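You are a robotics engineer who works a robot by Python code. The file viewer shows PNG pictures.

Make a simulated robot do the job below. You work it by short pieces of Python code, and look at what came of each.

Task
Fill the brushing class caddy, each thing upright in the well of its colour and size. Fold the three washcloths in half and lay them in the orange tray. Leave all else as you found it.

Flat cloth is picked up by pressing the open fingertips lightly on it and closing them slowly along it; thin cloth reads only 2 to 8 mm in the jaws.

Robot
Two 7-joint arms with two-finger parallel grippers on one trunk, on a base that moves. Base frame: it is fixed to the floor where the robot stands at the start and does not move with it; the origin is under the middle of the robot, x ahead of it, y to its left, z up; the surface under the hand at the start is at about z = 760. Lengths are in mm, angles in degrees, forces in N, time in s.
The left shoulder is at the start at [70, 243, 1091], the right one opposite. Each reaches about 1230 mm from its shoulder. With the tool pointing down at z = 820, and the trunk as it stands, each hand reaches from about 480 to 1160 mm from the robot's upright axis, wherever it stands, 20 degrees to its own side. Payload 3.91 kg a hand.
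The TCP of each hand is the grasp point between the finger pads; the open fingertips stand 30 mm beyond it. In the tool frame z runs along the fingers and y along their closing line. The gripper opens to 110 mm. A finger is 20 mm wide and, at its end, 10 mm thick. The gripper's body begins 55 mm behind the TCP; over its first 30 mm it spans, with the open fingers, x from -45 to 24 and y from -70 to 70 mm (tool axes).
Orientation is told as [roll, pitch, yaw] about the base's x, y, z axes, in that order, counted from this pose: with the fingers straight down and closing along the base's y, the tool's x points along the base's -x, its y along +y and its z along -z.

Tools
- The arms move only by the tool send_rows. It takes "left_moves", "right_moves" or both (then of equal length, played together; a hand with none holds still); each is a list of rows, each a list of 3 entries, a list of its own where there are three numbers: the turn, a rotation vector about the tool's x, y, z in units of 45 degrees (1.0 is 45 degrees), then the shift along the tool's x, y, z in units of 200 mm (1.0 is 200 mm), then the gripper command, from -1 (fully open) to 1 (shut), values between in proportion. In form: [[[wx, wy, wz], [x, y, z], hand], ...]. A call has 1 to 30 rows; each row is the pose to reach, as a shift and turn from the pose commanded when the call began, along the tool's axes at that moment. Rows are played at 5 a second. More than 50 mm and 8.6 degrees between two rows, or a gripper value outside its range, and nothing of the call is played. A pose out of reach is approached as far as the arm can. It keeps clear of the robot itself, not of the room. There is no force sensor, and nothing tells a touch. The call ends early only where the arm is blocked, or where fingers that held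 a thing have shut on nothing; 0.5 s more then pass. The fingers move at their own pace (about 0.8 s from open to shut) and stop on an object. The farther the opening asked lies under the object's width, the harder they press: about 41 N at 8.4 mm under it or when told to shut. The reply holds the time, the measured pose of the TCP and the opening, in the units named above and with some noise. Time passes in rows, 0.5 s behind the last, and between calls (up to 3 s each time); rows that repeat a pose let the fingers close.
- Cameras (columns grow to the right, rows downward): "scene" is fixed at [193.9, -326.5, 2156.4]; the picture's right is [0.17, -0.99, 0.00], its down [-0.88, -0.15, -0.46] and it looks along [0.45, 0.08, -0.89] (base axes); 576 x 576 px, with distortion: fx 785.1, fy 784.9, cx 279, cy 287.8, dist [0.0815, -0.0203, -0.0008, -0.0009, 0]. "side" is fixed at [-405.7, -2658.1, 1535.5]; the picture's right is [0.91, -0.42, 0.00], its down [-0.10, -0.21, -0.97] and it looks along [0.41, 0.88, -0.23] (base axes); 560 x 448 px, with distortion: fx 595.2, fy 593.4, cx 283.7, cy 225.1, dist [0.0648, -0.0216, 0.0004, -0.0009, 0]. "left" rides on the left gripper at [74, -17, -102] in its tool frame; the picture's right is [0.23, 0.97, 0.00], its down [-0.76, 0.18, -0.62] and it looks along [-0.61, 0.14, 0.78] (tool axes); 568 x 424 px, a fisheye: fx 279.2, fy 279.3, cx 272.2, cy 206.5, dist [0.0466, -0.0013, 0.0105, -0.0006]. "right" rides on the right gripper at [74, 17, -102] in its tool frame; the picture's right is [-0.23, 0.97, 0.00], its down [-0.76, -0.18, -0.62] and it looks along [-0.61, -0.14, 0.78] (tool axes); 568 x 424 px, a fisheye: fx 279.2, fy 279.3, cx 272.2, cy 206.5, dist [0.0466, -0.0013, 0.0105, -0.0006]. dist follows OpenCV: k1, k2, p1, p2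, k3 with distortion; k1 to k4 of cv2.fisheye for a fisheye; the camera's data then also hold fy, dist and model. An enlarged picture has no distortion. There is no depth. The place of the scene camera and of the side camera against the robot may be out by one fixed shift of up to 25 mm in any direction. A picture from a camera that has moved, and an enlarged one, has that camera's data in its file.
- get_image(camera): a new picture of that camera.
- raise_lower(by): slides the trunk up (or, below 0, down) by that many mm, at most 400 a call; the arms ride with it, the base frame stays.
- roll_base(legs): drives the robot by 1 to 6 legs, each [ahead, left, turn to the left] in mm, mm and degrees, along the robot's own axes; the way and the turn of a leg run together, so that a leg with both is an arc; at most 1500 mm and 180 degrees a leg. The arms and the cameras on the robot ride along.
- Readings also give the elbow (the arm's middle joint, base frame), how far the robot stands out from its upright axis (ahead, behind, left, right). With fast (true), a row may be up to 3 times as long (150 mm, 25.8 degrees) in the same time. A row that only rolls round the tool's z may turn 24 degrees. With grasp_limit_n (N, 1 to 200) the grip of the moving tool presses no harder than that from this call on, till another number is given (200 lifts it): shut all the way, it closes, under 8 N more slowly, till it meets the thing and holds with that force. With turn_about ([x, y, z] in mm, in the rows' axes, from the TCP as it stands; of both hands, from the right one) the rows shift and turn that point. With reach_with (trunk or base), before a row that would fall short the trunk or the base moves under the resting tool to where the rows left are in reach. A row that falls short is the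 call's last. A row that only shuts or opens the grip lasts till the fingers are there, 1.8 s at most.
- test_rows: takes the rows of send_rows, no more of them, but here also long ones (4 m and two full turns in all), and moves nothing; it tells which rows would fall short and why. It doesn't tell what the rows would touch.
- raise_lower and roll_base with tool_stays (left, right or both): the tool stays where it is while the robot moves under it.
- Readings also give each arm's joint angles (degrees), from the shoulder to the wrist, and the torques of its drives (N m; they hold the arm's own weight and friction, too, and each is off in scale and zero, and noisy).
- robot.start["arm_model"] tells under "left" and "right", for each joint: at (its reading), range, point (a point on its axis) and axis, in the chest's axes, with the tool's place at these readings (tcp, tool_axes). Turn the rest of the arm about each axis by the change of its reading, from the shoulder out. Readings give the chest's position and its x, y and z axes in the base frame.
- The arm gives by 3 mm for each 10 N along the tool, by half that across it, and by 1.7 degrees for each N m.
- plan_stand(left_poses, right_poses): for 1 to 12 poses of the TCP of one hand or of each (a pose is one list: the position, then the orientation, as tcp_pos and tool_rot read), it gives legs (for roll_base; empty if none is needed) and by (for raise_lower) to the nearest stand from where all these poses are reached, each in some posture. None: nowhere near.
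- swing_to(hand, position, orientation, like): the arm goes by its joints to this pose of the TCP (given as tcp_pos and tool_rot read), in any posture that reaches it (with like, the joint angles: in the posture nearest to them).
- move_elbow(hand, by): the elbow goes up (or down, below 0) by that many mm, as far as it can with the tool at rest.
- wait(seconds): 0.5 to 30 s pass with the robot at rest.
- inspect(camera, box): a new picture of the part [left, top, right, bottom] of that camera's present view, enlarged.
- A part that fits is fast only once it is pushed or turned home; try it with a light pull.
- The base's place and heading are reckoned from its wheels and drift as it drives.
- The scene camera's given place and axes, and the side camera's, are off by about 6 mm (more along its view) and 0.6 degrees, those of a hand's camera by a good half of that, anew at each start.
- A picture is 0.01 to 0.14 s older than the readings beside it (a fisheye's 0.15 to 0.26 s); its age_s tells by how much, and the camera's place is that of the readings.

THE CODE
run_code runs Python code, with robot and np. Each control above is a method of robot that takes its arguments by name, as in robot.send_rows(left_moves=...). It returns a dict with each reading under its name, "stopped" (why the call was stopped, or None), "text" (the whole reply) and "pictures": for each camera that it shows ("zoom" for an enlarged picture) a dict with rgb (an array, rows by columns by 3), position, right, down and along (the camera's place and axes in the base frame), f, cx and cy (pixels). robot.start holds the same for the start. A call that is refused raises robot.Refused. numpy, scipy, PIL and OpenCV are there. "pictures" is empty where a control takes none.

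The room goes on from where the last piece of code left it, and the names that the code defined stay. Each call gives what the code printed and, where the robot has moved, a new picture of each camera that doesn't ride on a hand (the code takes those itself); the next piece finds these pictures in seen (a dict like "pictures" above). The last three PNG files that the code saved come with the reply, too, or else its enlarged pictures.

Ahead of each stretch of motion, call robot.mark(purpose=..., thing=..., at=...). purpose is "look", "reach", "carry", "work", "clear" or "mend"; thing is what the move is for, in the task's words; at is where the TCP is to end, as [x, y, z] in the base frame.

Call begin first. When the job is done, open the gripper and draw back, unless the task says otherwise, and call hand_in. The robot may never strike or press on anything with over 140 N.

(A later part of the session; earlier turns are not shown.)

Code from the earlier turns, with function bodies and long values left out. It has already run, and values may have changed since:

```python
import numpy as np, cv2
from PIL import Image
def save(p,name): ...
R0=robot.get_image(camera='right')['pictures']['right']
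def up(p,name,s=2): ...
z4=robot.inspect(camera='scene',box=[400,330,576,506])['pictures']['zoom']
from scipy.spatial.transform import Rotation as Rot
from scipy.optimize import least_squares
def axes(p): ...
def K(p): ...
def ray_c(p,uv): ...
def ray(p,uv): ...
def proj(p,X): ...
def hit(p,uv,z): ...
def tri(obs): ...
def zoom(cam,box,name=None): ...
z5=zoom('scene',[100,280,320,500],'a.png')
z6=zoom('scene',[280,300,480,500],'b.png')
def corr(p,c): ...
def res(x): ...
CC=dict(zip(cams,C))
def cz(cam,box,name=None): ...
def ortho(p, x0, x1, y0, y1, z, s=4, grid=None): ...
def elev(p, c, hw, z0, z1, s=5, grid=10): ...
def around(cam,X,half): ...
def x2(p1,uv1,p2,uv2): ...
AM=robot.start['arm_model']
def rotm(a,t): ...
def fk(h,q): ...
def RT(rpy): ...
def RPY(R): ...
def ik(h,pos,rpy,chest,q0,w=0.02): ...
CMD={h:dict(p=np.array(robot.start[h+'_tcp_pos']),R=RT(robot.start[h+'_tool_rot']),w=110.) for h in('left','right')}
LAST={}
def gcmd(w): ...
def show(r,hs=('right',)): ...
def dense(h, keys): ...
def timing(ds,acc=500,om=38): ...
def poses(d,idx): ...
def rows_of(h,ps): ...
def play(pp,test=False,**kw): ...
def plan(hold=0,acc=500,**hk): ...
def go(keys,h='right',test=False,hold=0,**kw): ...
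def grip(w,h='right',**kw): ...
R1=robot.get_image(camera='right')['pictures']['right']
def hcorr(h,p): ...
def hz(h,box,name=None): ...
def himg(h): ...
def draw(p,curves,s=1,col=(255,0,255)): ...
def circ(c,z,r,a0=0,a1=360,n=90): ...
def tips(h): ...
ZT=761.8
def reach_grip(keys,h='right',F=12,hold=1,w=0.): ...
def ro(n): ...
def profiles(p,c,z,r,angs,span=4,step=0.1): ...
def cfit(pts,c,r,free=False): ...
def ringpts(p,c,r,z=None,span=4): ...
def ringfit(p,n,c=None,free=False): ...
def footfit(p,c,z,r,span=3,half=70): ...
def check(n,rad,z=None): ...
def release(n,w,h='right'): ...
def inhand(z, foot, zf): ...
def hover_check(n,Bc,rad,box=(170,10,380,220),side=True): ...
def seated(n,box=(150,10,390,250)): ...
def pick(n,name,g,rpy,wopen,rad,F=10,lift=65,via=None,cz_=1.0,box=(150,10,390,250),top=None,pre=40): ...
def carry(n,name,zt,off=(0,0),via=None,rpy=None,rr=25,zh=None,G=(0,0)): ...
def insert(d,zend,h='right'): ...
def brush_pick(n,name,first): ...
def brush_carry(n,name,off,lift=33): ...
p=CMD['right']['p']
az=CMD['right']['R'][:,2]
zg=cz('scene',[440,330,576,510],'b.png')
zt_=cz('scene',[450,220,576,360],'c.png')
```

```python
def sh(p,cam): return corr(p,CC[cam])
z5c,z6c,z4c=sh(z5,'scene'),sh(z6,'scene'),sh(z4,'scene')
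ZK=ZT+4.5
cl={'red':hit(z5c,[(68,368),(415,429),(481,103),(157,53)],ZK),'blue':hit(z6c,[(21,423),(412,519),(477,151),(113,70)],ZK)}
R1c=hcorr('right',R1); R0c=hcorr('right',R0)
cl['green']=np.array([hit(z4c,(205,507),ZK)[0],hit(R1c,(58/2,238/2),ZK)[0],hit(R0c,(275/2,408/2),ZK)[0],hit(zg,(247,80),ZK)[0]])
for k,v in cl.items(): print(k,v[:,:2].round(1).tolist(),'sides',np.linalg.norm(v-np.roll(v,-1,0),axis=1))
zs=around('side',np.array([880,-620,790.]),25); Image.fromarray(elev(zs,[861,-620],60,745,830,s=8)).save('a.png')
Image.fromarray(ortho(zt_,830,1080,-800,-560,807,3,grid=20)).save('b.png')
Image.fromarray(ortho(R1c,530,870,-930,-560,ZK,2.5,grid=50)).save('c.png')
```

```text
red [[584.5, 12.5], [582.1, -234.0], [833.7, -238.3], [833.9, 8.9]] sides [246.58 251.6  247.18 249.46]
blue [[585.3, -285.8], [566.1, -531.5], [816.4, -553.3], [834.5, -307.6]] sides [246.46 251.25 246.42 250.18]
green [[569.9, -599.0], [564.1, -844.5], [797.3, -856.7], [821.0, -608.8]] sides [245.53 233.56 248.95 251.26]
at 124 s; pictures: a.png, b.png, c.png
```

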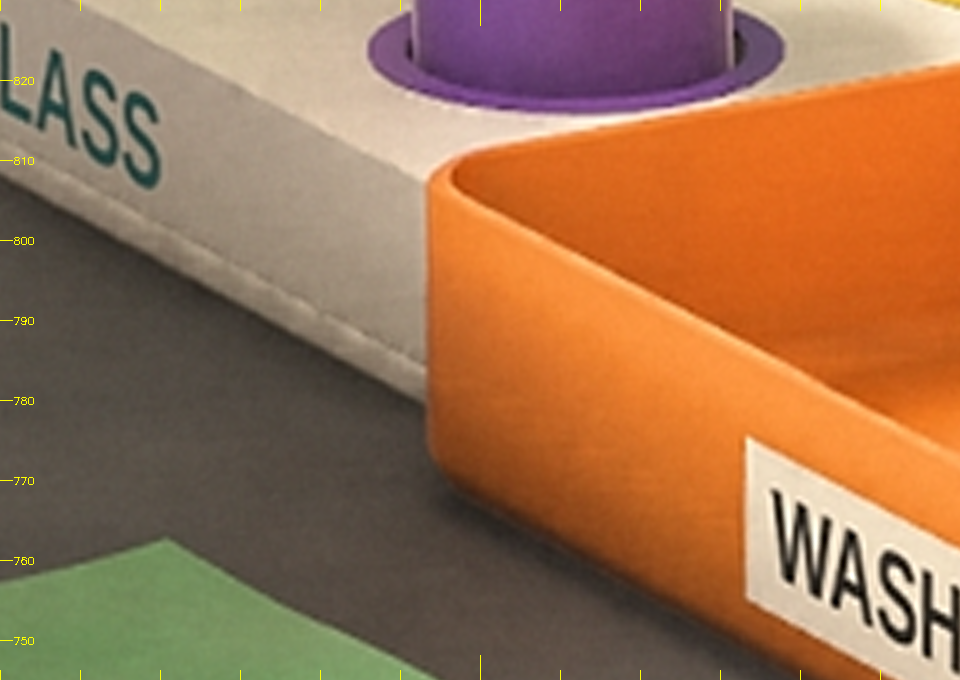

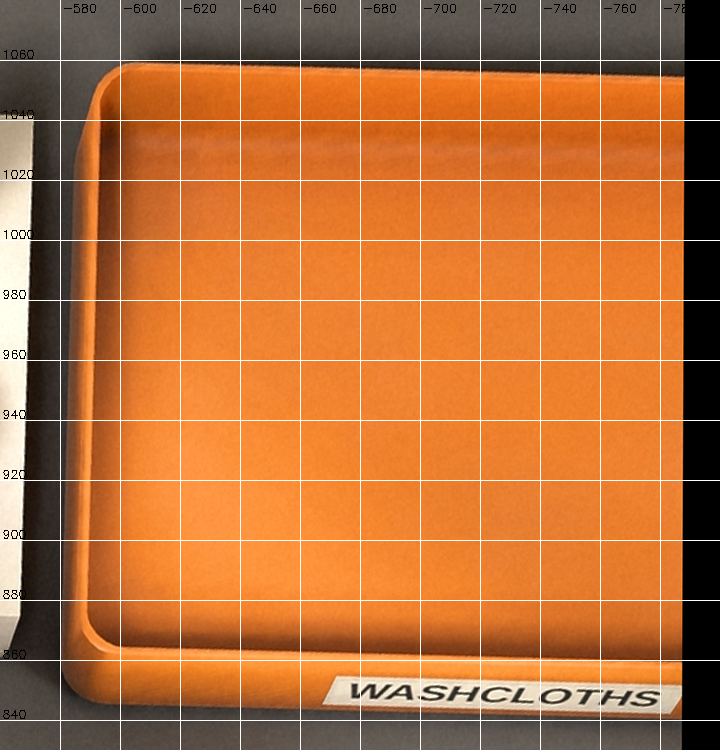

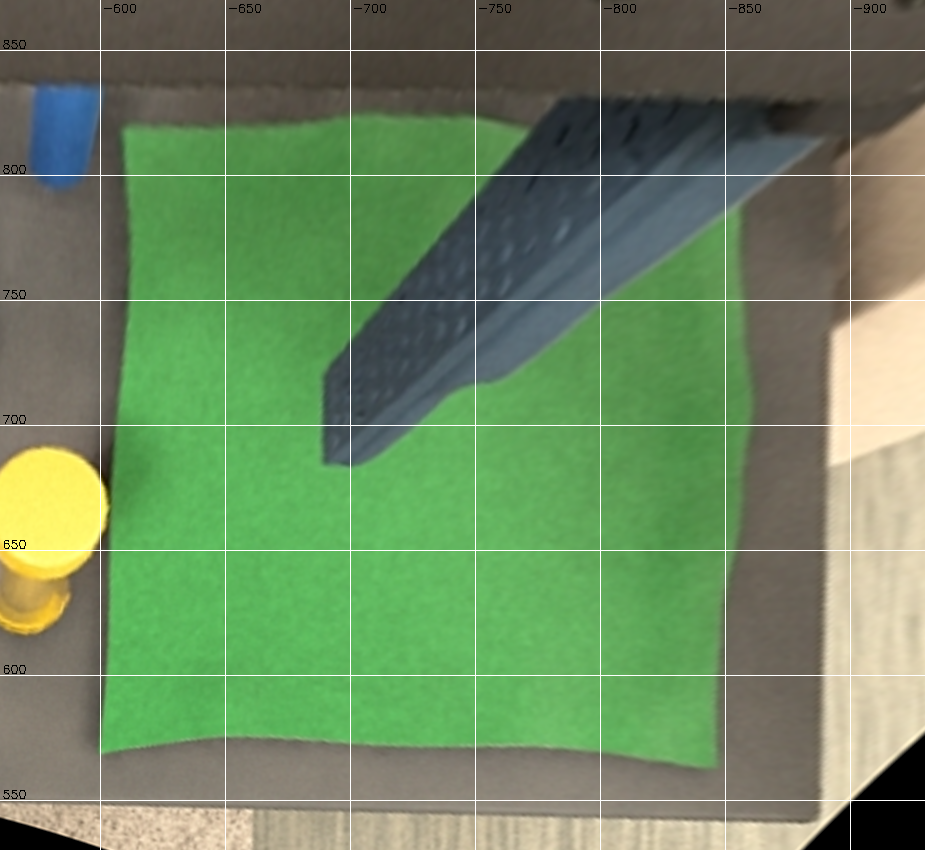

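```python
def ik2(h,pos,R,base,q0,q3):
    m=AM[h]; lo,hi=np.array(m['range']).T; Rb=Rot.from_euler('z',base[2],degrees=True).as_matrix(); ch=np.array([base[0],base[1],1090.])+Rb@[10,0,0]
    Rt=Rb.T@R; pt=Rb.T@(np.array(pos)-ch)
    def f(q):
        p,R_,_=fk(h,q); return np.r_[p-pt,Rot.from_matrix(R_@Rt.T).as_rotvec()*300,0.5*(q[2]-q3)]
    s=least_squares(f,np.clip(q0,lo+1,hi-1),bounds=(lo,hi)); p,R_,pts=fk(h,s.x)
    return s.x,np.linalg.norm(s.fun[:6]),pts@Rb.T+ch
def segd(a,b,c):
    t=np.clip(np.dot(c-a,b-a)/np.dot(b-a,b-a),0,1); return np.linalg.norm(a+t*(b-a)-c)
def RL(yaw=0,lean=12): return RT([0,-lean,90+yaw]) if False else Rot.from_euler('z',yaw,degrees=True).as_matrix()@Rot.from_euler('x',-lean,degrees=True).as_matrix()@RT([0,0,90])
def RR(yaw=0): return RT([0,0,-90+yaw])
print('left tool z',RL()[:,2],'x',RL()[:,0],RPY(RL()))
cases=[('blue',700,-420,792),('green',695,-729,792),('g_up',695,-729,930),('t1',780,-736,930),('t2',850,-736,925),('t3',900,-736,900),('t4',1005,-736,805),('t5',1005,-736,880)]
for base in [(110,-230,-20),(130,-260,-15),(90,-230,-25),(140,-200,-25),(60,-290,-20)]:
    print(base)
    for nm,x,y,z in cases:
        ql,el,pl=ik2('left',[x,y+100,z],RL(),base,np.array([85,20,-88,80,-90,90,-20.]),-88)
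        qr,er,pr=ik2('right',[x,y-100,z],RR(),base,np.array([85,50,-83,80,85,-90,110.]),-83)
        print('  ',nm,'L',ql.round(0),round(el),'R',qr.round(0),round(er),'elbow',pr[3].round(0),'jamb',round(segd(pr[3][:2],pr[5][:2],np.array([756,-919.]))))
```

```text
left tool z [ 0.   -0.21 -0.98] x [-0.   -0.98  0.21] [ 0. 12. 90.]
(110, -230, -20)
   blue L [  75.   50.  -88.  128. -105.   77.    8.] 0 R [ 73.  38. -83. 116.  77. -92. 146.] 0 elbow [ 392. -915.  970.] jamb 289
   green L [  77.   16.  -88.  100. -105.   79.   15.] 0 R [ 75.  59. -83. 103.  82. -86. 114.] 0 elbow [  226. -1000.  1020.] jamb 109
   g_up L [ 90.  16. -88. 102. -92.  81.  16.] 0 R [ 86.  60. -83. 105.  90. -94. 115.] 0 elbow [  228. -1004.  1081.] jamb 109
   t1 L [ 90.  16. -88.  92. -91.  80.   6.] 0 R [ 87.  51. -83.  92.  89. -95. 111.] 0 elbow [ 302. -979. 1079.] jamb 73
   t2 L [ 90.  16. -88.  84. -90.  80.  -2.] 0 R [ 87.  44. -83.  82.  87. -95. 107.] 0 elbow [ 364. -949. 1077.] jamb 60
   t3 L [ 88.  15. -88.  77. -90.  79.  -8.] 0 R [ 85.  38. -83.  73.  86. -93. 104.] 0 elbow [ 407. -920. 1065.] jamb 57
   t4 L [ 82.  10. -88.  58. -92.  76. -23.] 0 R [ 81.  24. -83.  47.  82. -87.  93.] 0 elbow [ 505. -825. 1023.] jamb 88
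   t5 L [ 87.  11. -88.  59. -89.  79. -22.] 0 R [ 85.  25. -83.  49.  84. -91.  94.] 0 elbow [ 505. -831. 1061.] jamb 85
(130, -260, -15)
   blue L [  75.   47.  -88.  129. -105.   78.    7.] 0 R [ 72.  43. -83. 121.  77. -92. 152.] 0 elbow [ 435. -945.  972.] jamb 258
   green L [  76.   13.  -88.  103. -106.   80.   15.] 0 R [ 74.  67. -83. 111.  82. -85. 119.] 0 elbow [  242. -1037.  1030.] jamb 109
   g_up L [ 90.  13. -88. 104. -92.  81.  17.] 0 R [ 86.  67. -83. 112.  90. -94. 119.] 0 elbow [  243. -1041.  1084.] jamb 109
   t1 L [ 90.  13. -88.  95. -91.  80.   7.] 0 R [ 86.  59. -83. 100.  89. -94. 116.] 0 elbow [  316. -1020.  1081.] jamb 68
   t2 L [ 90.  13. -88.  86. -90.  80.  -1.] 0 R [ 86.  52. -83.  90.  88. -94. 113.] 0 elbow [ 377. -995. 1078.] jamb 49
   t3 L [ 88.  12. -88.  80. -91.  80.  -8.] 0 R [ 85.  47. -83.  83.  87. -93. 110.] 0 elbow [ 419. -971. 1066.] jamb 41
   t4 L [ 82.   8. -88.  61. -93.  76. -22.] 0 R [ 80.  35. -83.  61.  83. -88. 101.] 0 elbow [ 509. -896. 1021.] jamb 52
   t5 L [ 87.   8. -88.  62. -89.  79. -21.] 0 R [ 85.  35. -83.  62.  85. -92. 102.] 0 elbow [ 509. -901. 1058.] jamb 50
(90, -230, -25)
   blue L [  75.   57.  -88.  129. -104.   75.    8.] 0 R [ 73.  31. -83. 110.  77. -93. 143.] 0 elbow [ 370. -896.  963.] jamb 305
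   green L [  78.   22.  -88.  102. -104.   78.   15.] 0 R [ 76.  50. -83.  98.  81. -88. 112.] 0 elbow [ 220. -985. 1009.] jamb 109
   g_up L [ 90.  22. -88. 103. -92.  81.  16.] 0 R [ 87.  51. -83.  99.  89. -95. 113.] 0 elbow [ 223. -991. 1078.] jamb 109
   t1 L [ 90.  23. -88.  94. -91.  80.   6.] 0 R [ 87.  42. -83.  86.  88. -95. 109.] 0 elbow [ 297. -960. 1078.] jamb 74
   t2 L [ 90.  22. -88.  85. -90.  80.  -2.] 0 R [ 87.  34. -83.  74.  87. -95. 104.] 0 elbow [ 359. -924. 1076.] jamb 65
   t3 L [ 88.  21. -88.  79. -90.  79.  -8.] 0 R [ 86.  29. -83.  64.  85. -93. 100.] 0 elbow [ 403. -889. 1065.] jamb 67
   t4 L [ 82.  17. -88.  60. -91.  75. -23.] 0 R [ 82.  10. -83.  31.  82. -87.  85.] 0 elbow [ 512. -757. 1029.] jamb 121
   t5 L [ 87.  17. -88.  61. -88.  79. -22.] 0 R [ 86.  11. -83.  33.  83. -91.  86.] 0 elbow [ 509. -767. 1067.] jamb 116
(140, -200, -25)
   blue L [  74.   52.  -88.  132. -107.   77.   15.] 0 R [ 73.  37. -83. 116.  77. -93. 143.] 0 elbow [ 373. -899.  965.] jamb 303
   green L [  77.   18.  -88.  103. -106.   80.   20.] 0 R [ 75.  56. -83. 102.  81. -87. 111.] 0 elbow [ 216. -971. 1015.] jamb 109
   g_up L [ 90.  18. -88. 104. -93.  81.  21.] 0 R [ 86.  57. -83. 103.  89. -95. 111.] 0 elbow [ 218. -976. 1080.] jamb 109
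   t1 L [ 90.  19. -88.  95. -92.  80.  11.] 0 R [ 87.  48. -83.  91.  88. -95. 108.] 0 elbow [ 295. -953. 1079.] jamb 75
   t2 L [ 90.  19. -88.  88. -91.  80.   3.] 0 R [ 87.  41. -83.  80.  87. -95. 104.] 0 elbow [ 359. -924. 1076.] jamb 65
   t3 L [ 88.  19. -88.  82. -91.  79.  -3.] 0 R [ 85.  35. -83.  72.  85. -93. 101.] 0 elbow [ 404. -896. 1064.] jamb 65
   t4 L [ 82.  16. -88.  65. -93.  75. -17.] 0 R [ 81.  20. -83.  46.  82. -87.  90.] 0 elbow [ 506. -801. 1022.] jamb 100
   t5 L [ 87.  16. -88.  66. -90.  79. -16.] 0 R [ 86.  21. -83.  47.  84. -92.  91.] 0 elbow [ 505. -808. 1061.] jamb 97
(60, -290, -20)
   blue L [  76.   57.  -88.  126. -102.   75.   -1.] 0 R [ 73.  30. -83. 109.  77. -93. 148.] 0 elbow [ 404. -923.  962.] jamb 281
   green L [  78.   23.  -88.  102. -103.   78.   10.] 0 R [ 75.  52. -83. 101.  81. -88. 119.] 0 elbow [  241. -1037.  1009.] jamb 109
   g_up L [ 90.  23. -88. 104. -91.  80.  11.] 0 R [ 86.  52. -83. 102.  89. -95. 120.] 0 elbow [  244. -1043.  1079.] jamb 109
   t1 L [ 90.  22. -88.  93. -90.  80.   1.] 0 R [ 87.  44. -83.  89.  88. -95. 115.] 0 elbow [  312. -1010.  1078.] jamb 69
   t2 L [ 90.  22. -88.  84. -89.  80.  -7.] 0 R [ 87.  37. -83.  77.  87. -95. 110.] 0 elbow [ 370. -972. 1076.] jamb 54
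   t3 L [ 88.  20. -88.  77. -89.  80. -13.] 0 R [ 86.  31. -83.  68.  85. -93. 106.] 0 elbow [ 410. -937. 1065.] jamb 52
   t4 L [ 82.  14. -88.  56. -90.  76. -29.] 0 R [ 82.  15. -83.  37.  82. -87.  92.] 0 elbow [ 506. -815. 1026.] jamb 93
   t5 L [ 87.  15. -88.  58. -87.  79. -28.] 0 R [ 86.  16. -83.  39.  83. -91.  93.] 0 elbow [ 505. -823. 1065.] jamb 89
at 124 s; pictures: none, as the robot has not moved
```

```python
for base in [(160,-160,-28)]:
    for nm,x,y,z in cases:
        ql,el,pl=ik2('left',[x,y+102,z],RL(lean=15),base,np.array([85,20,-88,80,-90,90,-20.]),-88)
        qr,er,pr=ik2('right',[x,y-92,z],RR(),base,np.array([85,50,-83,80,85,-90,110.]),-83)
        print('  ',nm,'L',ql.round(0),round(el),'R',qr.round(0),round(er),'elbow',pr[3].round(0),'jamb',round(segd(pr[3][:2],pr[5][:2],np.array([756,-919.]))))
Image.fromarray(ortho(z5c,560,860,-260,40,ZK,3,grid=25)).save('a.png')
Image.fromarray(ortho(z6c,550,850,-575,-275,ZK,3,grid=25)).save('b.png')
zs=around('side',np.array([600,-330,766.]),35,); save(zs,'c.png')
```

```text
blue L [  74.   52.  -88.  134. -110.   75.   20.] 0 R [ 73.  37. -83. 117.  77. -93. 140.] 0 elbow [ 353. -872.  966.] jamb 323
   green L [  77.   18.  -88.  103. -108.   77.   23.] 0 R [ 75.  55. -83. 100.  81. -87. 107.] 0 elbow [ 208. -932. 1014.] jamb 115
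   g_up L [ 90.  18. -88. 104. -95.  78.  24.] 0 R [ 86.  55. -83. 101.  89. -95. 108.] 0 elbow [ 210. -937. 1080.] jamb 115
   t1 L [ 90.  20. -88.  96. -93.  78.  15.] 0 R [ 87.  47. -83.  89.  88. -95. 104.] 0 elbow [ 289. -916. 1079.] jamb 85
   t2 L [ 89.  20. -88.  89. -92.  77.   6.] 0 R [ 87.  39. -83.  78.  87. -95. 101.] 0 elbow [ 355. -888. 1076.] jamb 79
   t3 L [ 88.  20. -88.  83. -92.  76.   1.] 0 R [ 86.  33. -83.  70.  85. -93.  98.] 0 elbow [ 401. -860. 1064.] jamb 81
   t4 L [ 82.  18. -88.  67. -93.  72. -13.] 0 R [ 81.  18. -83.  43.  82. -87.  87.] 0 elbow [ 509. -764. 1023.] jamb 122
   t5 L [ 87.  18. -88.  68. -90.  75. -13.] 0 R [ 86.  18. -83.  44.  83. -91.  88.] 0 elbow [ 508. -771. 1062.] jamb 119
at 124 s; pictures: a.png, b.png, c.png
```

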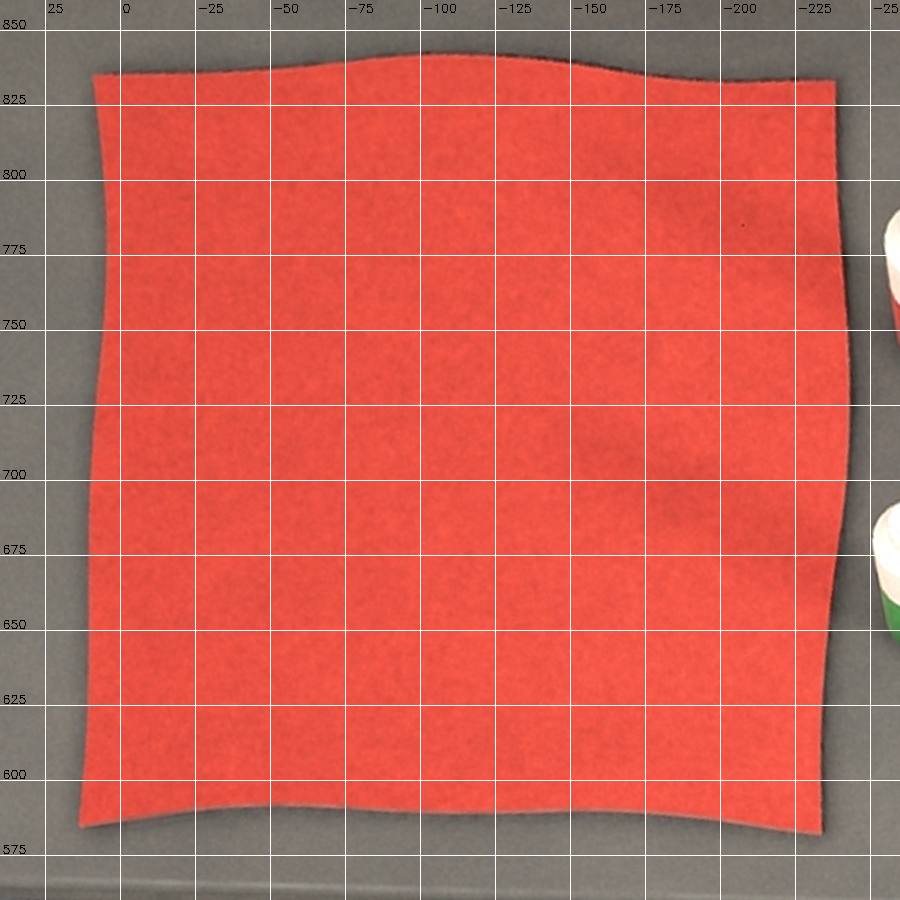

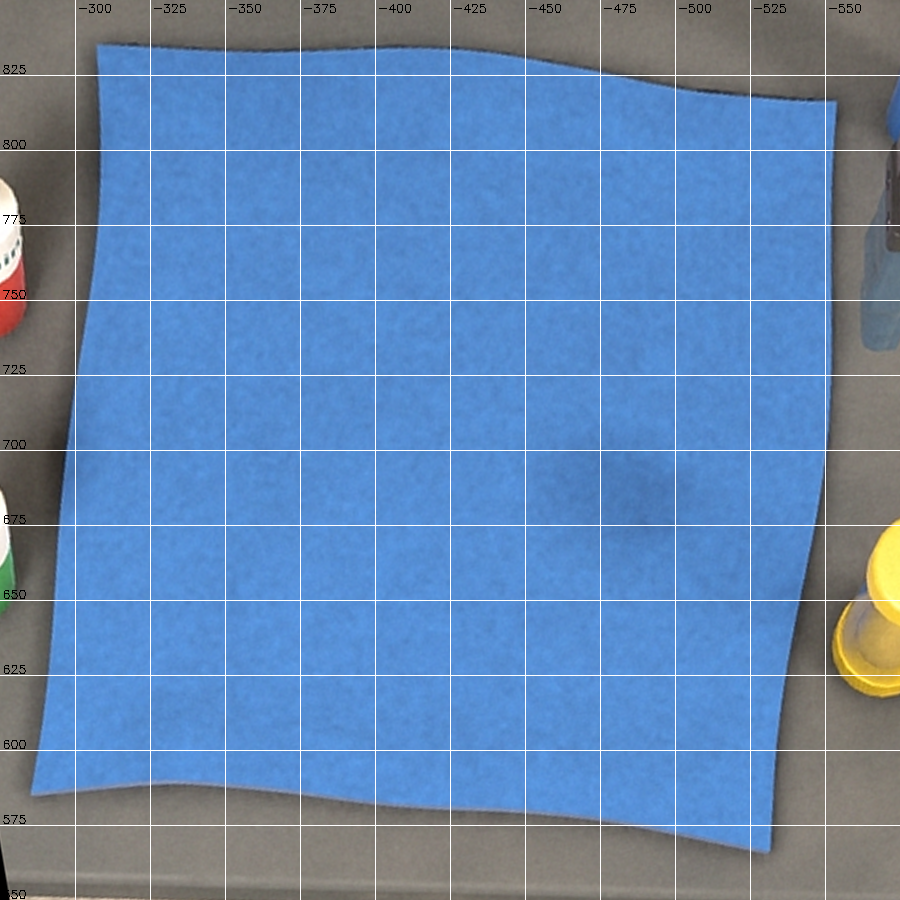

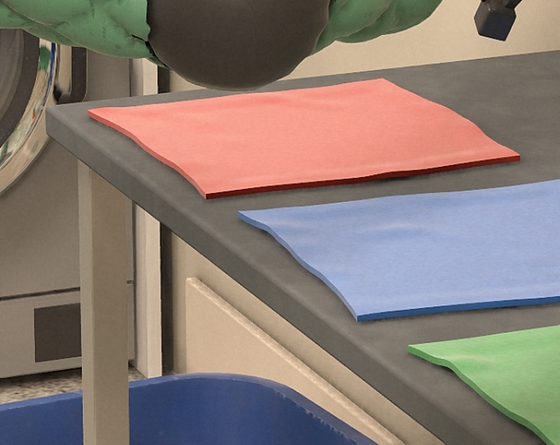

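```python
LEAN=15
def tcp_from_tip(tip,R): return np.array(tip,float)-30*R[:,2]
def both(keys,test=False,hold=0,acc=500,**kw):
    # keys: list of dict(L=tip,R=tip,yaw=,w=,r=,v=)
    kl=[];kr=[]
    for k in keys:
        a={x:k[x] for x in('w','r','v') if x in k}; Rl=k.get('Rl',RL(k.get('yaw',0),LEAN)); Rr=k.get('Rr',RR(k.get('yaw',0)))
        kl.append(dict(a,p=k['pl'] if 'pl' in k else tcp_from_tip(k['L'],Rl),R=Rl)); kr.append(dict(a,p=k['pr'] if 'pr' in k else tcp_from_tip(k['R'],Rr),R=Rr))
        if 'wl' in k: kl[-1]['w']=k['wl']
        if 'wr' in k: kr[-1]['w']=k['wr']
    pp=plan(hold=hold,acc=acc,left=kl,right=kr)
    if test:
        d=[np.linalg.norm((a[0]+a[1]@[84,-17,-112])-(b[0]+b[1]@[84,17,-112])) for a,b in zip(pp['left'],pp['right'])]; print('camera centres apart, least',min(d))
    return play(pp,test=test,**kw)
CMD['right']['w']=27
p=CMD['right']['p']; Rb=CMD['right']['R']
gL=np.array([711,-13.]); gR=np.array([709.5,-207.])
keysA=[dict(pr=p-85*Rb[:,2],Rr=Rb,pl=[875,118,1025],Rl=RT([0,3,15]),wl=100,wr=27,r=25),
 dict(L=np.r_[gL+[4,12],850],R=np.r_[gR+[4,-8],850],w=56,r=35),dict(L=np.r_[gL,782],R=np.r_[gR,780],w=56,v=120)]
both(keysA,test=True); CMD['right']['w']=0
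```

```text
camera centres apart, least 68.2994356134523
19 rows; every row is in reach
at 124 s; pictures: scene, side
```

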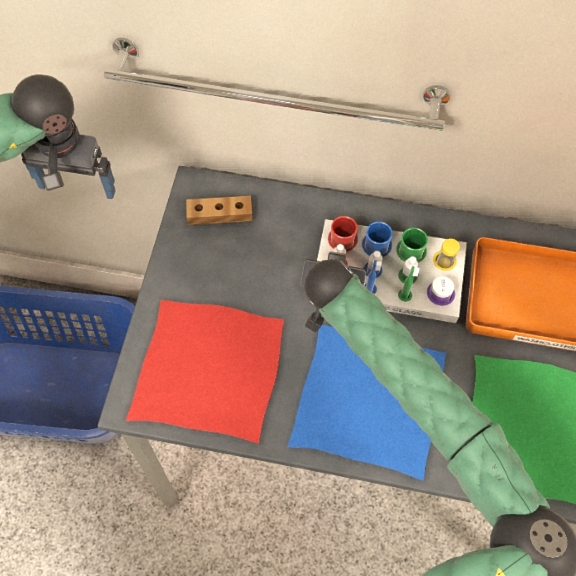

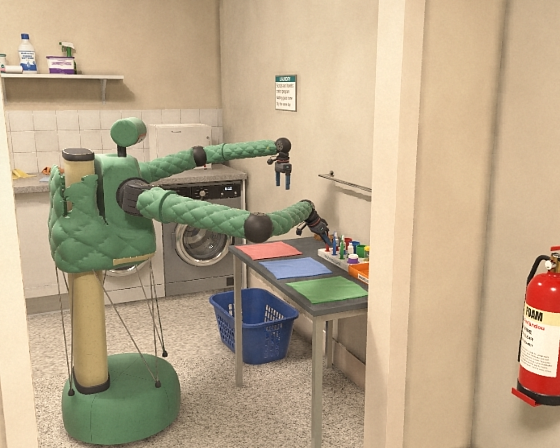

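```python
release('red toothbrush',27)
robot.mark(purpose='reach',thing='red washcloth',at=[710,-207,794])
both(keysA)
def tipdraw(z,s=2,extra=[]): return draw(z,tips('left')+tips('right')+extra,s)
zs=around('side',np.array([710,-110,800.]),36); Image.fromarray(tipdraw(zs)).save('a.png')
il=himg('left'); ir=himg('right')
line=[np.linspace([711,20,ZK],[709.5,-250,ZK],30)]
Image.fromarray(draw(il,tips('left')+line,2)).save('b.png'); Image.fromarray(draw(ir,tips('right')+line,2)).save('c.png')
```

```text
1 rows
right t 124.4 pos [911.5, -322.7, 844.9] rot [0.1, -35.0, -1.5] w 27.4 q [ 80.  53. -84.  99.  55. -65.  54.] elbow [419.0, -653.0, 1029.0] tq [59.96, 6.68, 13.65, 5.83, -0.41, -0.1, -0.31]
19 rows
left t 129.4 pos [710.5, -4.6, 812.2] rot [-0.1, 14.8, 89.8] w 55.1 q [ 86.  34. -94. 109. -92.  70. -16.] elbow [537.0, 516.0, 1052.0] tq [51.54, 3.1, 19.65, 4.42, -0.04, 0.16, 0.06]
right t 129.4 pos [708.8, -206.5, 810.5] rot [0.1, 0.1, -90.0] w 55.5 q [ 72.  49. -76. 113.  78. -94. 152.] elbow [433.0, -629.0, 978.0] tq [56.28, 8.6, 12.76, 6.84, 0.09, -0.22, -0.5]
at 129 s; pictures: scene, side, a.png, b.png, c.png
```

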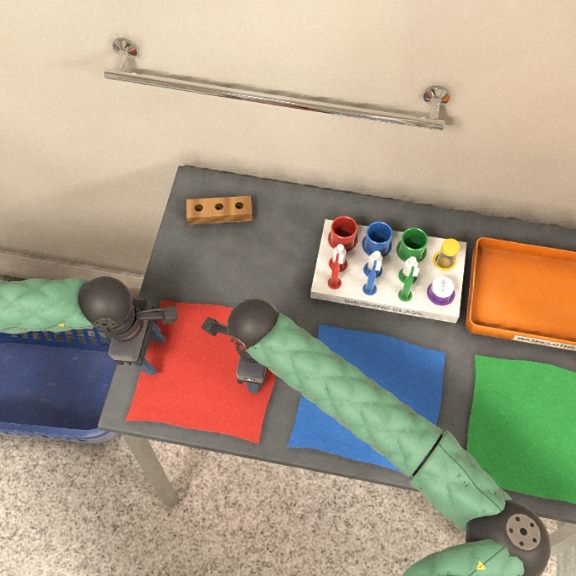

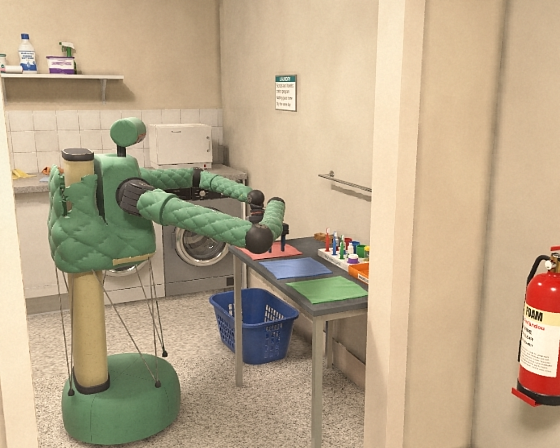

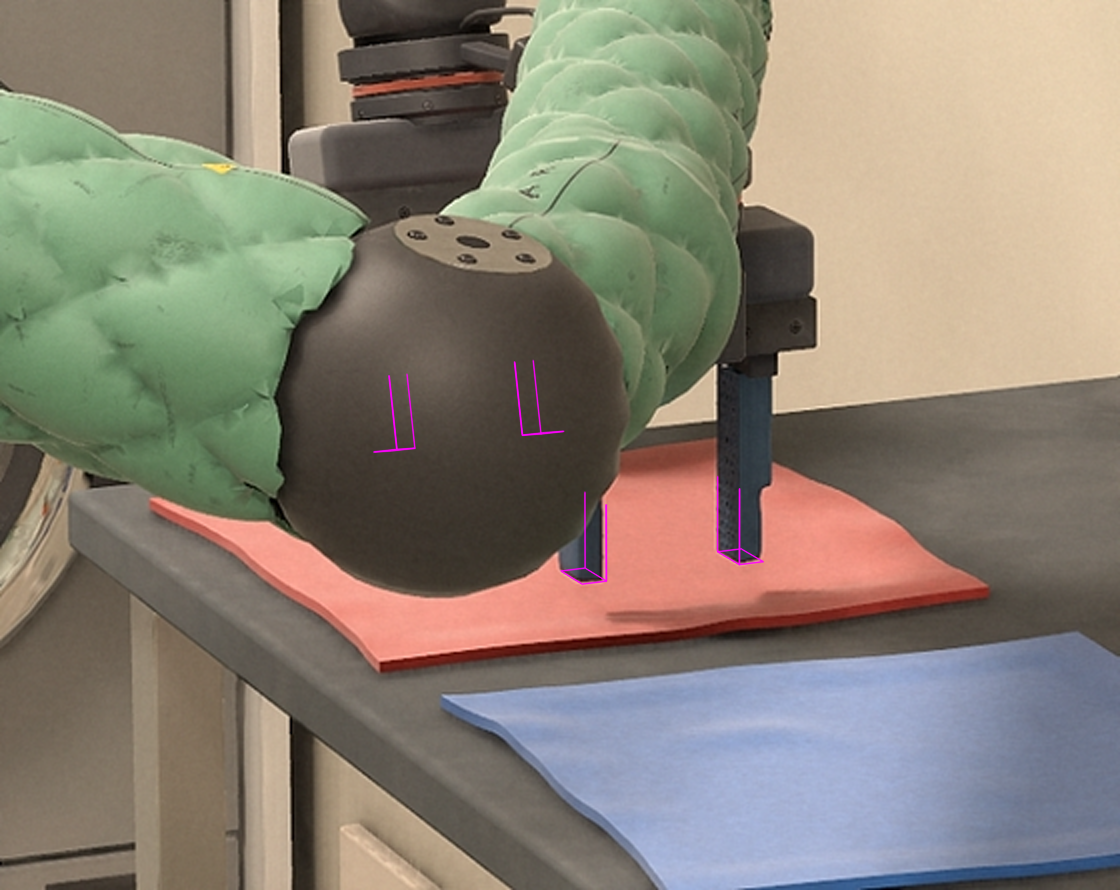

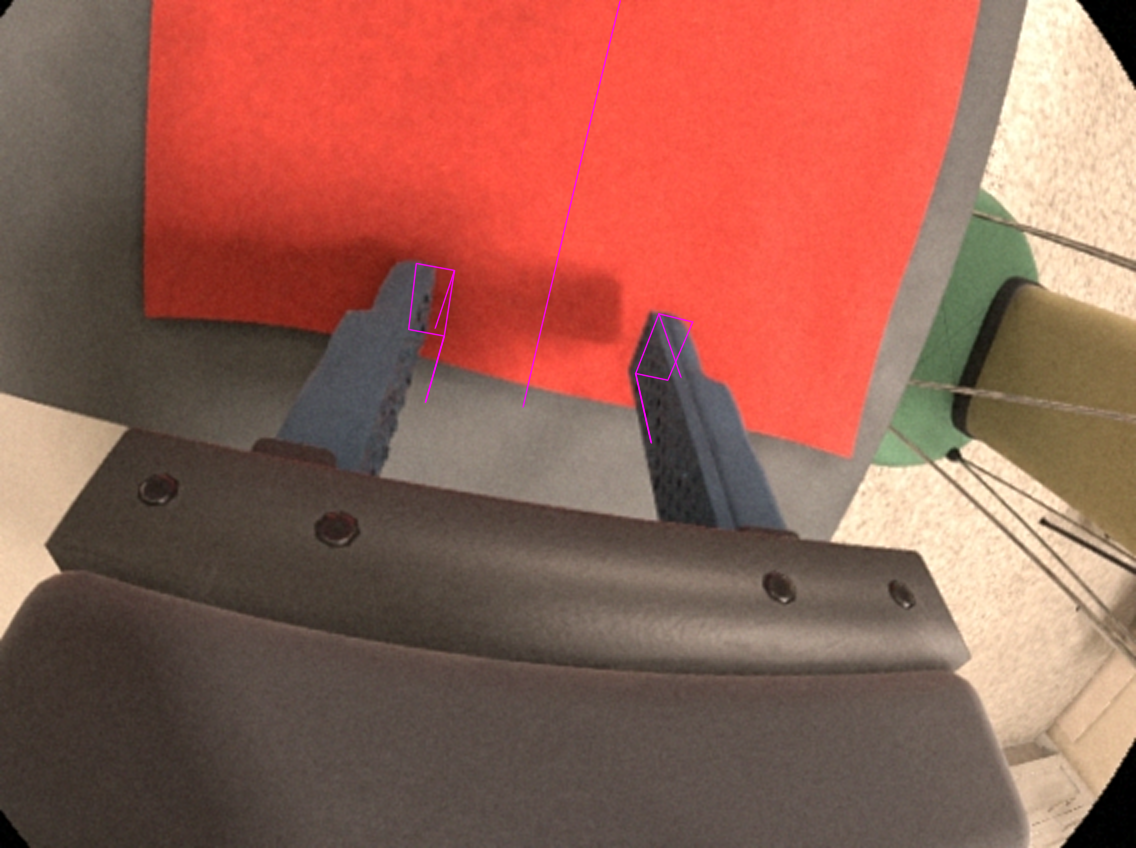

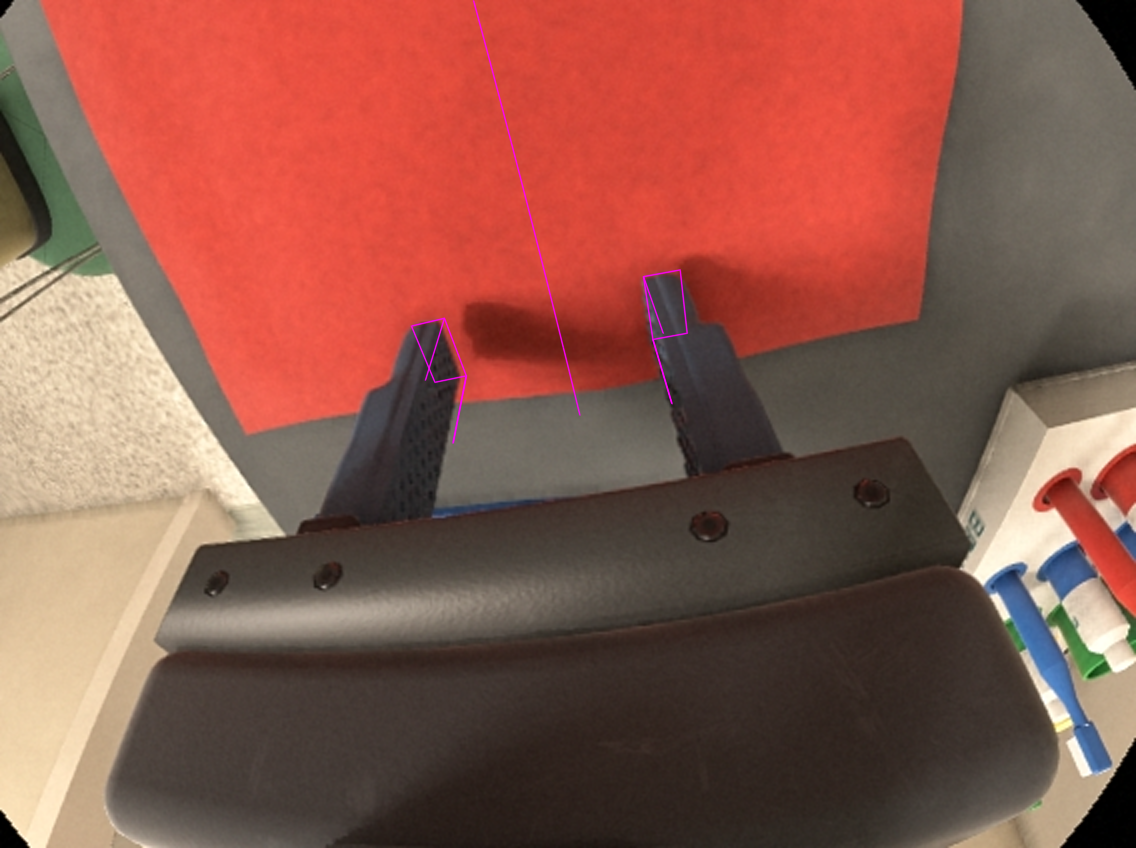

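```python
def avg(n=8):
    out={}
    rs=[robot.get_image(camera='left') for _ in range(n)]
    for k in('left_tcp_pos','right_tcp_pos','left_joint torques','right_joint torques','left_gripper_width','right_gripper_width','t'):
        if k in rs[0]: out[k]=np.mean([r[k] for r in rs],axis=0)
    return out
r=robot.get_image(camera='left'); print(r.keys())
a0=avg(); print(a0, CMD['left']['p'],CMD['right']['p'])
zt=around('scene',np.array([711,-10,790.]),36); Image.fromarray(tipdraw(zt)).save('a.png')
zc=cz('scene',[300,200,480,330],'b.png')
```

```text
dict_keys(['stopped', 'text', 'taken', 'pictures'])
{} [711.    -5.24 810.98] [ 709.5 -207.   810. ]
at 129 s; pictures: a.png, b.png
```

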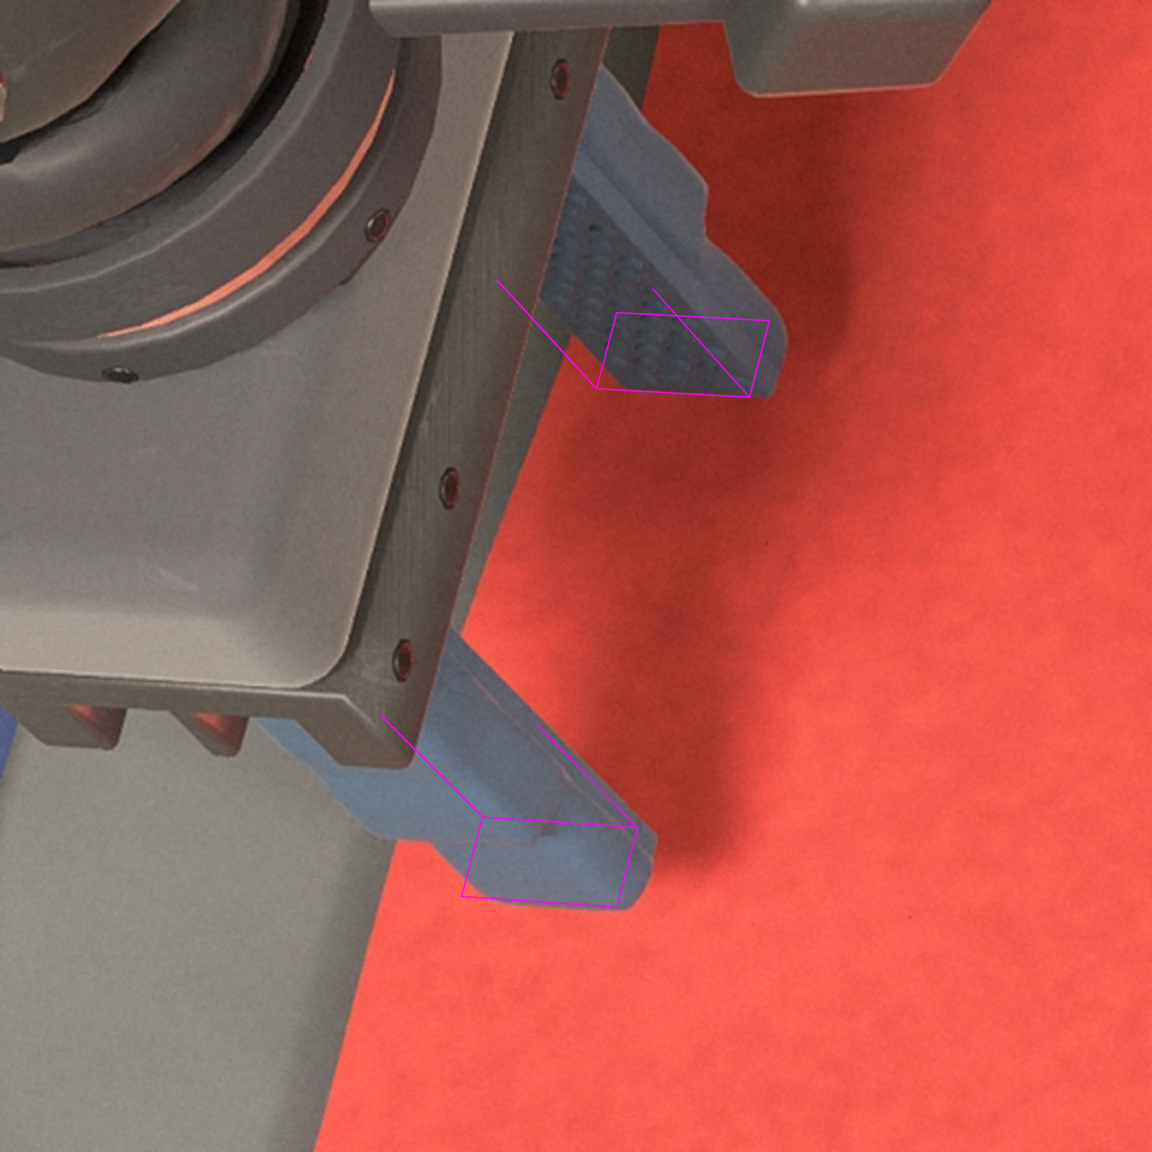

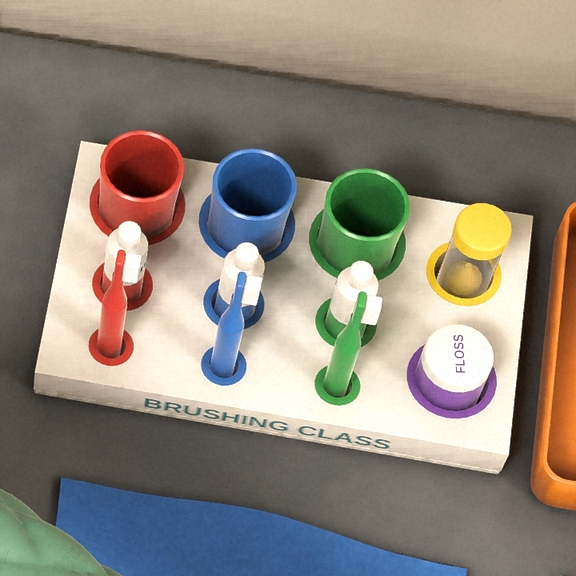

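```python
tq0={h:np.array(LAST[h+'_joint torques']) for h in('left','right')}
gL=np.array([711,-12.])
both([dict(L=np.r_[gL,772],R=np.r_[gR,770],v=50),dict(L=np.r_[gL,764.5],R=np.r_[gR,763.3],v=20)],grasp_limit_n=25)
for h in('left','right'): print(h,'meas-cmd',np.array(LAST[h+'_tcp_pos'])-CMD[h]['p'],'dtq',np.array(LAST[h+'_joint torques'])-tq0[h])
def look(s=1.5,box=(150,60,400,260)):
    a=hz('left',box); b=hz('right',box); Image.fromarray(np.hstack([a['rgb'],b['rgb']])).save('a.png')
look()
zs=around('side',np.array([710,-207,775.]),16); Image.fromarray(draw(zs,tips('right'),1.5)).save('b.png')
```

```text
4 rows
left t 130.5 pos [710.2, -3.2, 795.8] rot [-0.1, 14.8, 89.8] w 55.1 q [ 85.  34. -95. 109. -93.  70. -16.] elbow [536.0, 516.0, 1043.0] tq [47.27, 4.07, 17.32, 5.13, -0.06, 0.42, 0.04]
right t 130.5 pos [709.2, -206.9, 794.5] rot [0.1, 0.1, -90.0] w 55.5 q [ 70.  49. -76. 113.  77. -93. 152.] elbow [431.0, -628.0, 971.0] tq [54.41, 8.95, 11.32, 6.51, 0.27, -0.42, -0.37]
left meas-cmd [-0.8   1.04  2.32] dtq [-4.27  0.97 -2.33  0.71 -0.02  0.26 -0.02]
right meas-cmd [-0.3  0.1  1.2] dtq [-1.87  0.35 -1.44 -0.33  0.18 -0.2   0.13]
at 131 s; pictures: scene, side, a.png, b.png
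```

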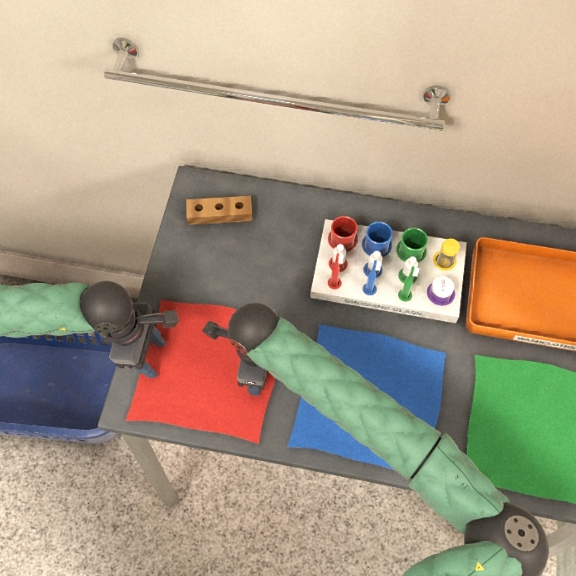

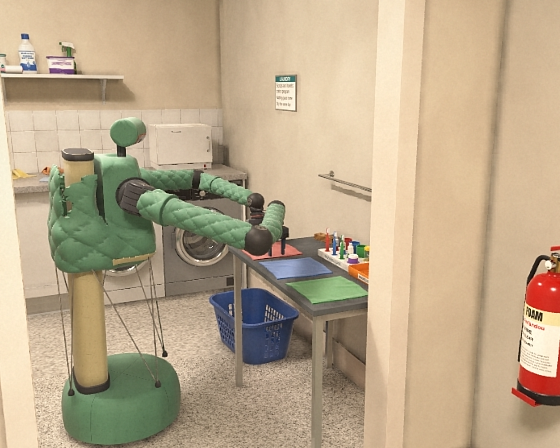

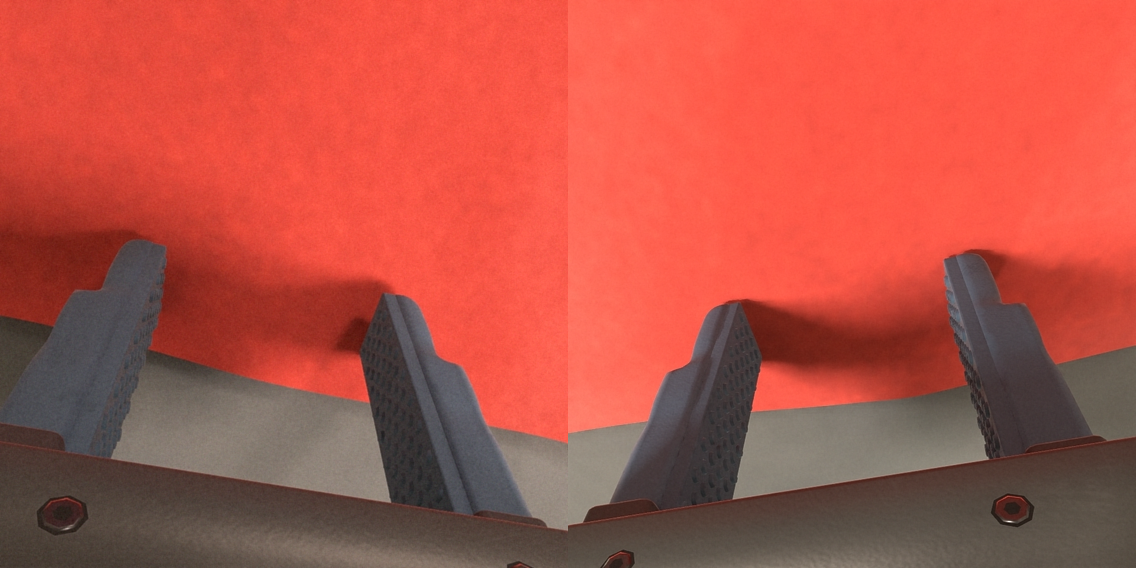

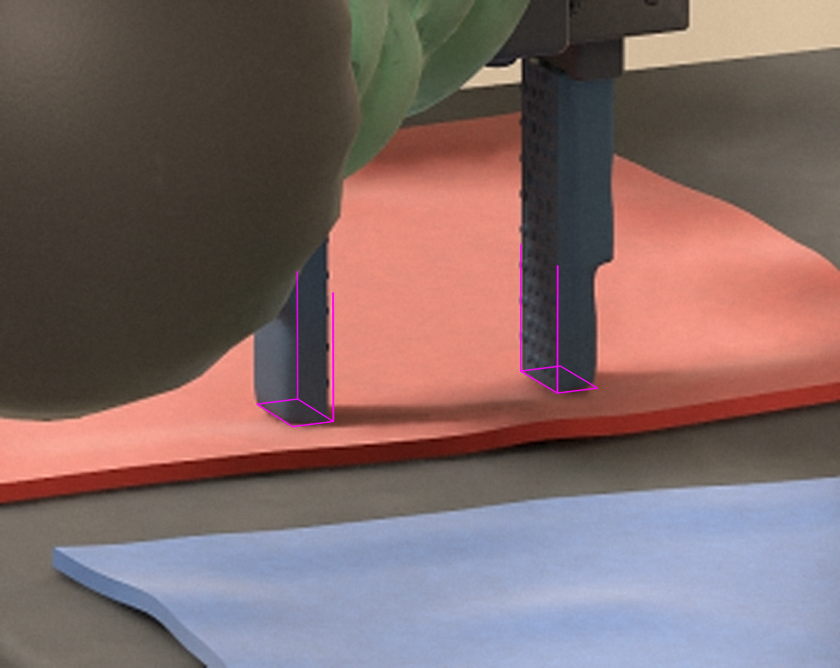

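```python
def pinch(ws=(50,44,38,32,26,20,13,0,0),F=25):
    return play({h:[(CMD[h]['p'],CMD[h]['R'],w) for w in ws] for h in('left','right')},grasp_limit_n=F)
robot.mark(purpose='work',thing='red washcloth',at=[710,-207,925])
pinch(); look()
zs=around('side',np.array([710,-150,785.]),32); save(zs,'b.png')
zt=around('scene',np.array([710,-110,770.]),95); save(zt,'c.png')
```

```text
9 rows
left t 139.5 pos [710.0, -3.3, 795.7] rot [0.0, 14.9, 89.7] w 4.2 q [ 84.  34. -95. 108. -93.  70. -16.] elbow [536.0, 516.0, 1042.0] tq [49.6, 5.61, 17.02, 5.74, -0.11, 0.53, 0.23]
right t 139.5 pos [709.4, -206.4, 794.5] rot [-0.2, -0.1, -89.8] w 4.6 q [ 70.  49. -76. 113.  77. -93. 152.] elbow [432.0, -627.0, 970.0] tq [54.08, 9.28, 11.0, 6.19, 0.31, -0.57, -0.22]
at 140 s; pictures: scene, side, a.png, b.png, c.png
```

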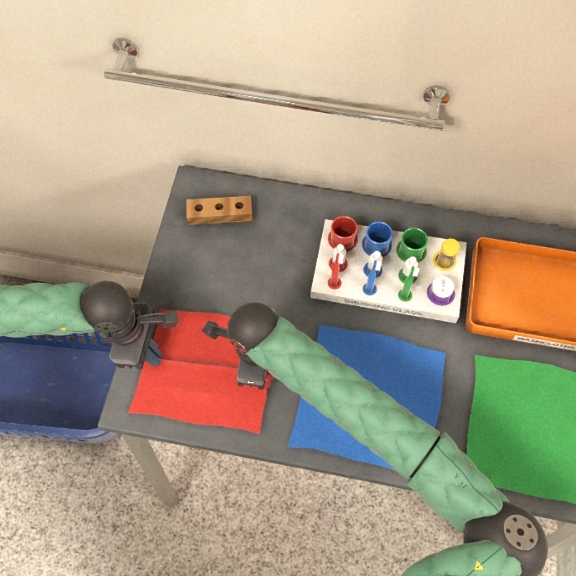

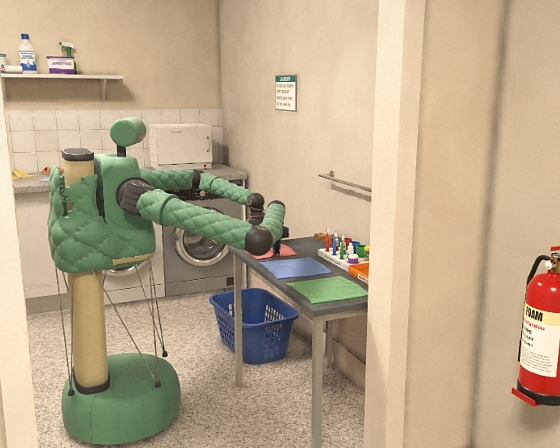

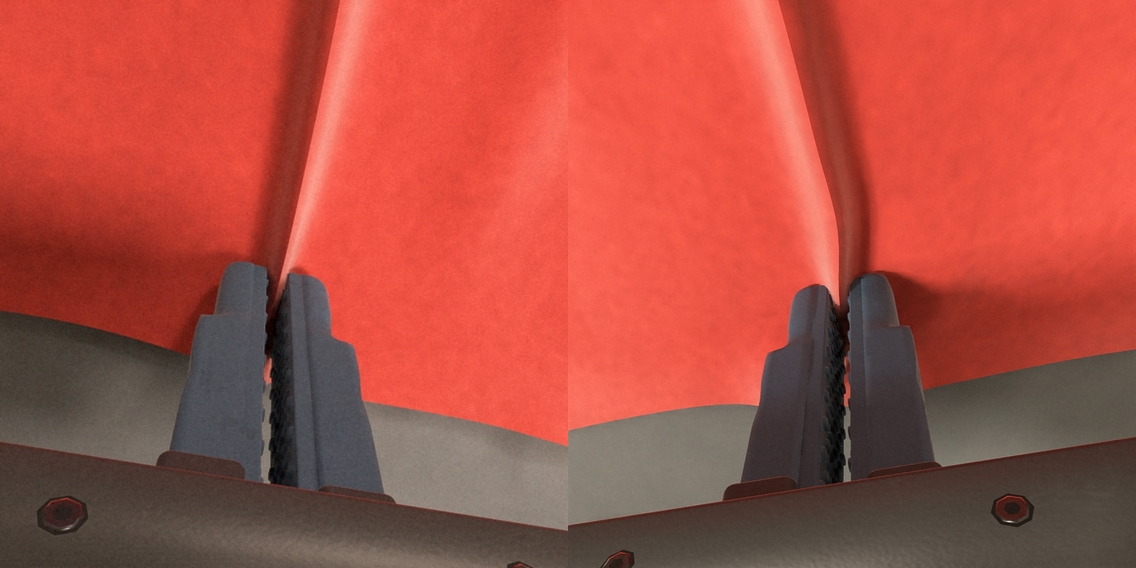

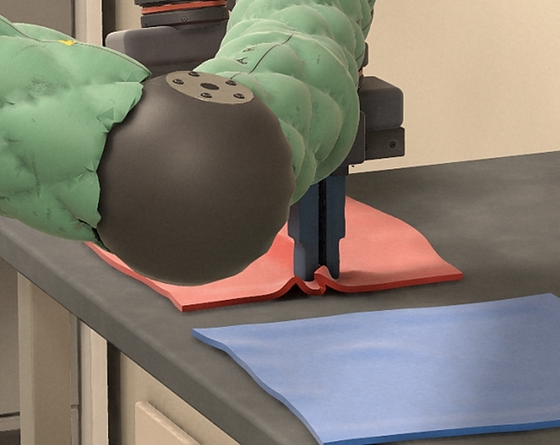

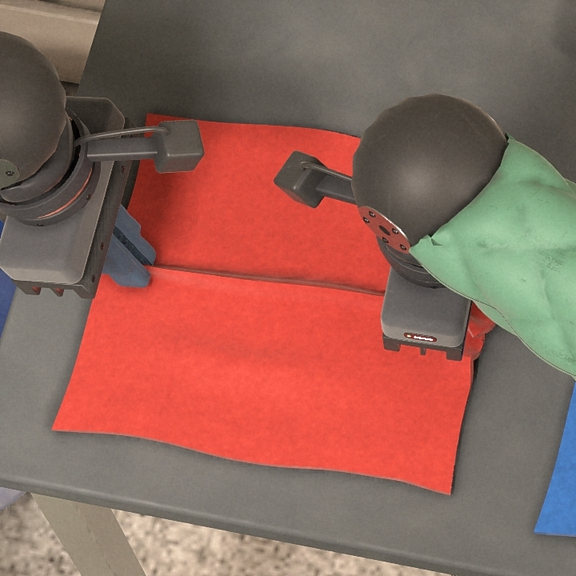

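```python
both([dict(L=np.r_[gL,790],R=np.r_[gR,789],v=60),dict(L=np.r_[gL,900],R=np.r_[gR,899],v=110)])
look(box=(60,0,500,320))
zs=around('side',np.array([710,-150,840.]),40); save(zs,'b.png')
zt=around('scene',np.array([710,-110,840.]),95); save(zt,'c.png')
```

```text
8 rows
left t 141.6 pos [710.0, -3.8, 930.1] rot [0.1, 14.8, 89.7] w 4.2 q [ 93.  35. -90. 110. -84.  76. -16.] elbow [536.0, 519.0, 1112.0] tq [50.21, 3.62, 19.22, 2.33, -0.33, 0.2, 0.05]
right t 141.6 pos [709.4, -206.7, 929.3] rot [-0.1, 0.1, -89.9] w 4.6 q [  78.   49.  -71.  114.   86. -102.  153.] elbow [447.0, -626.0, 1025.0] tq [57.91, 5.85, 11.91, 4.64, -0.05, -0.35, -0.34]
at 142 s; pictures: scene, side, a.png, b.png, c.png
```

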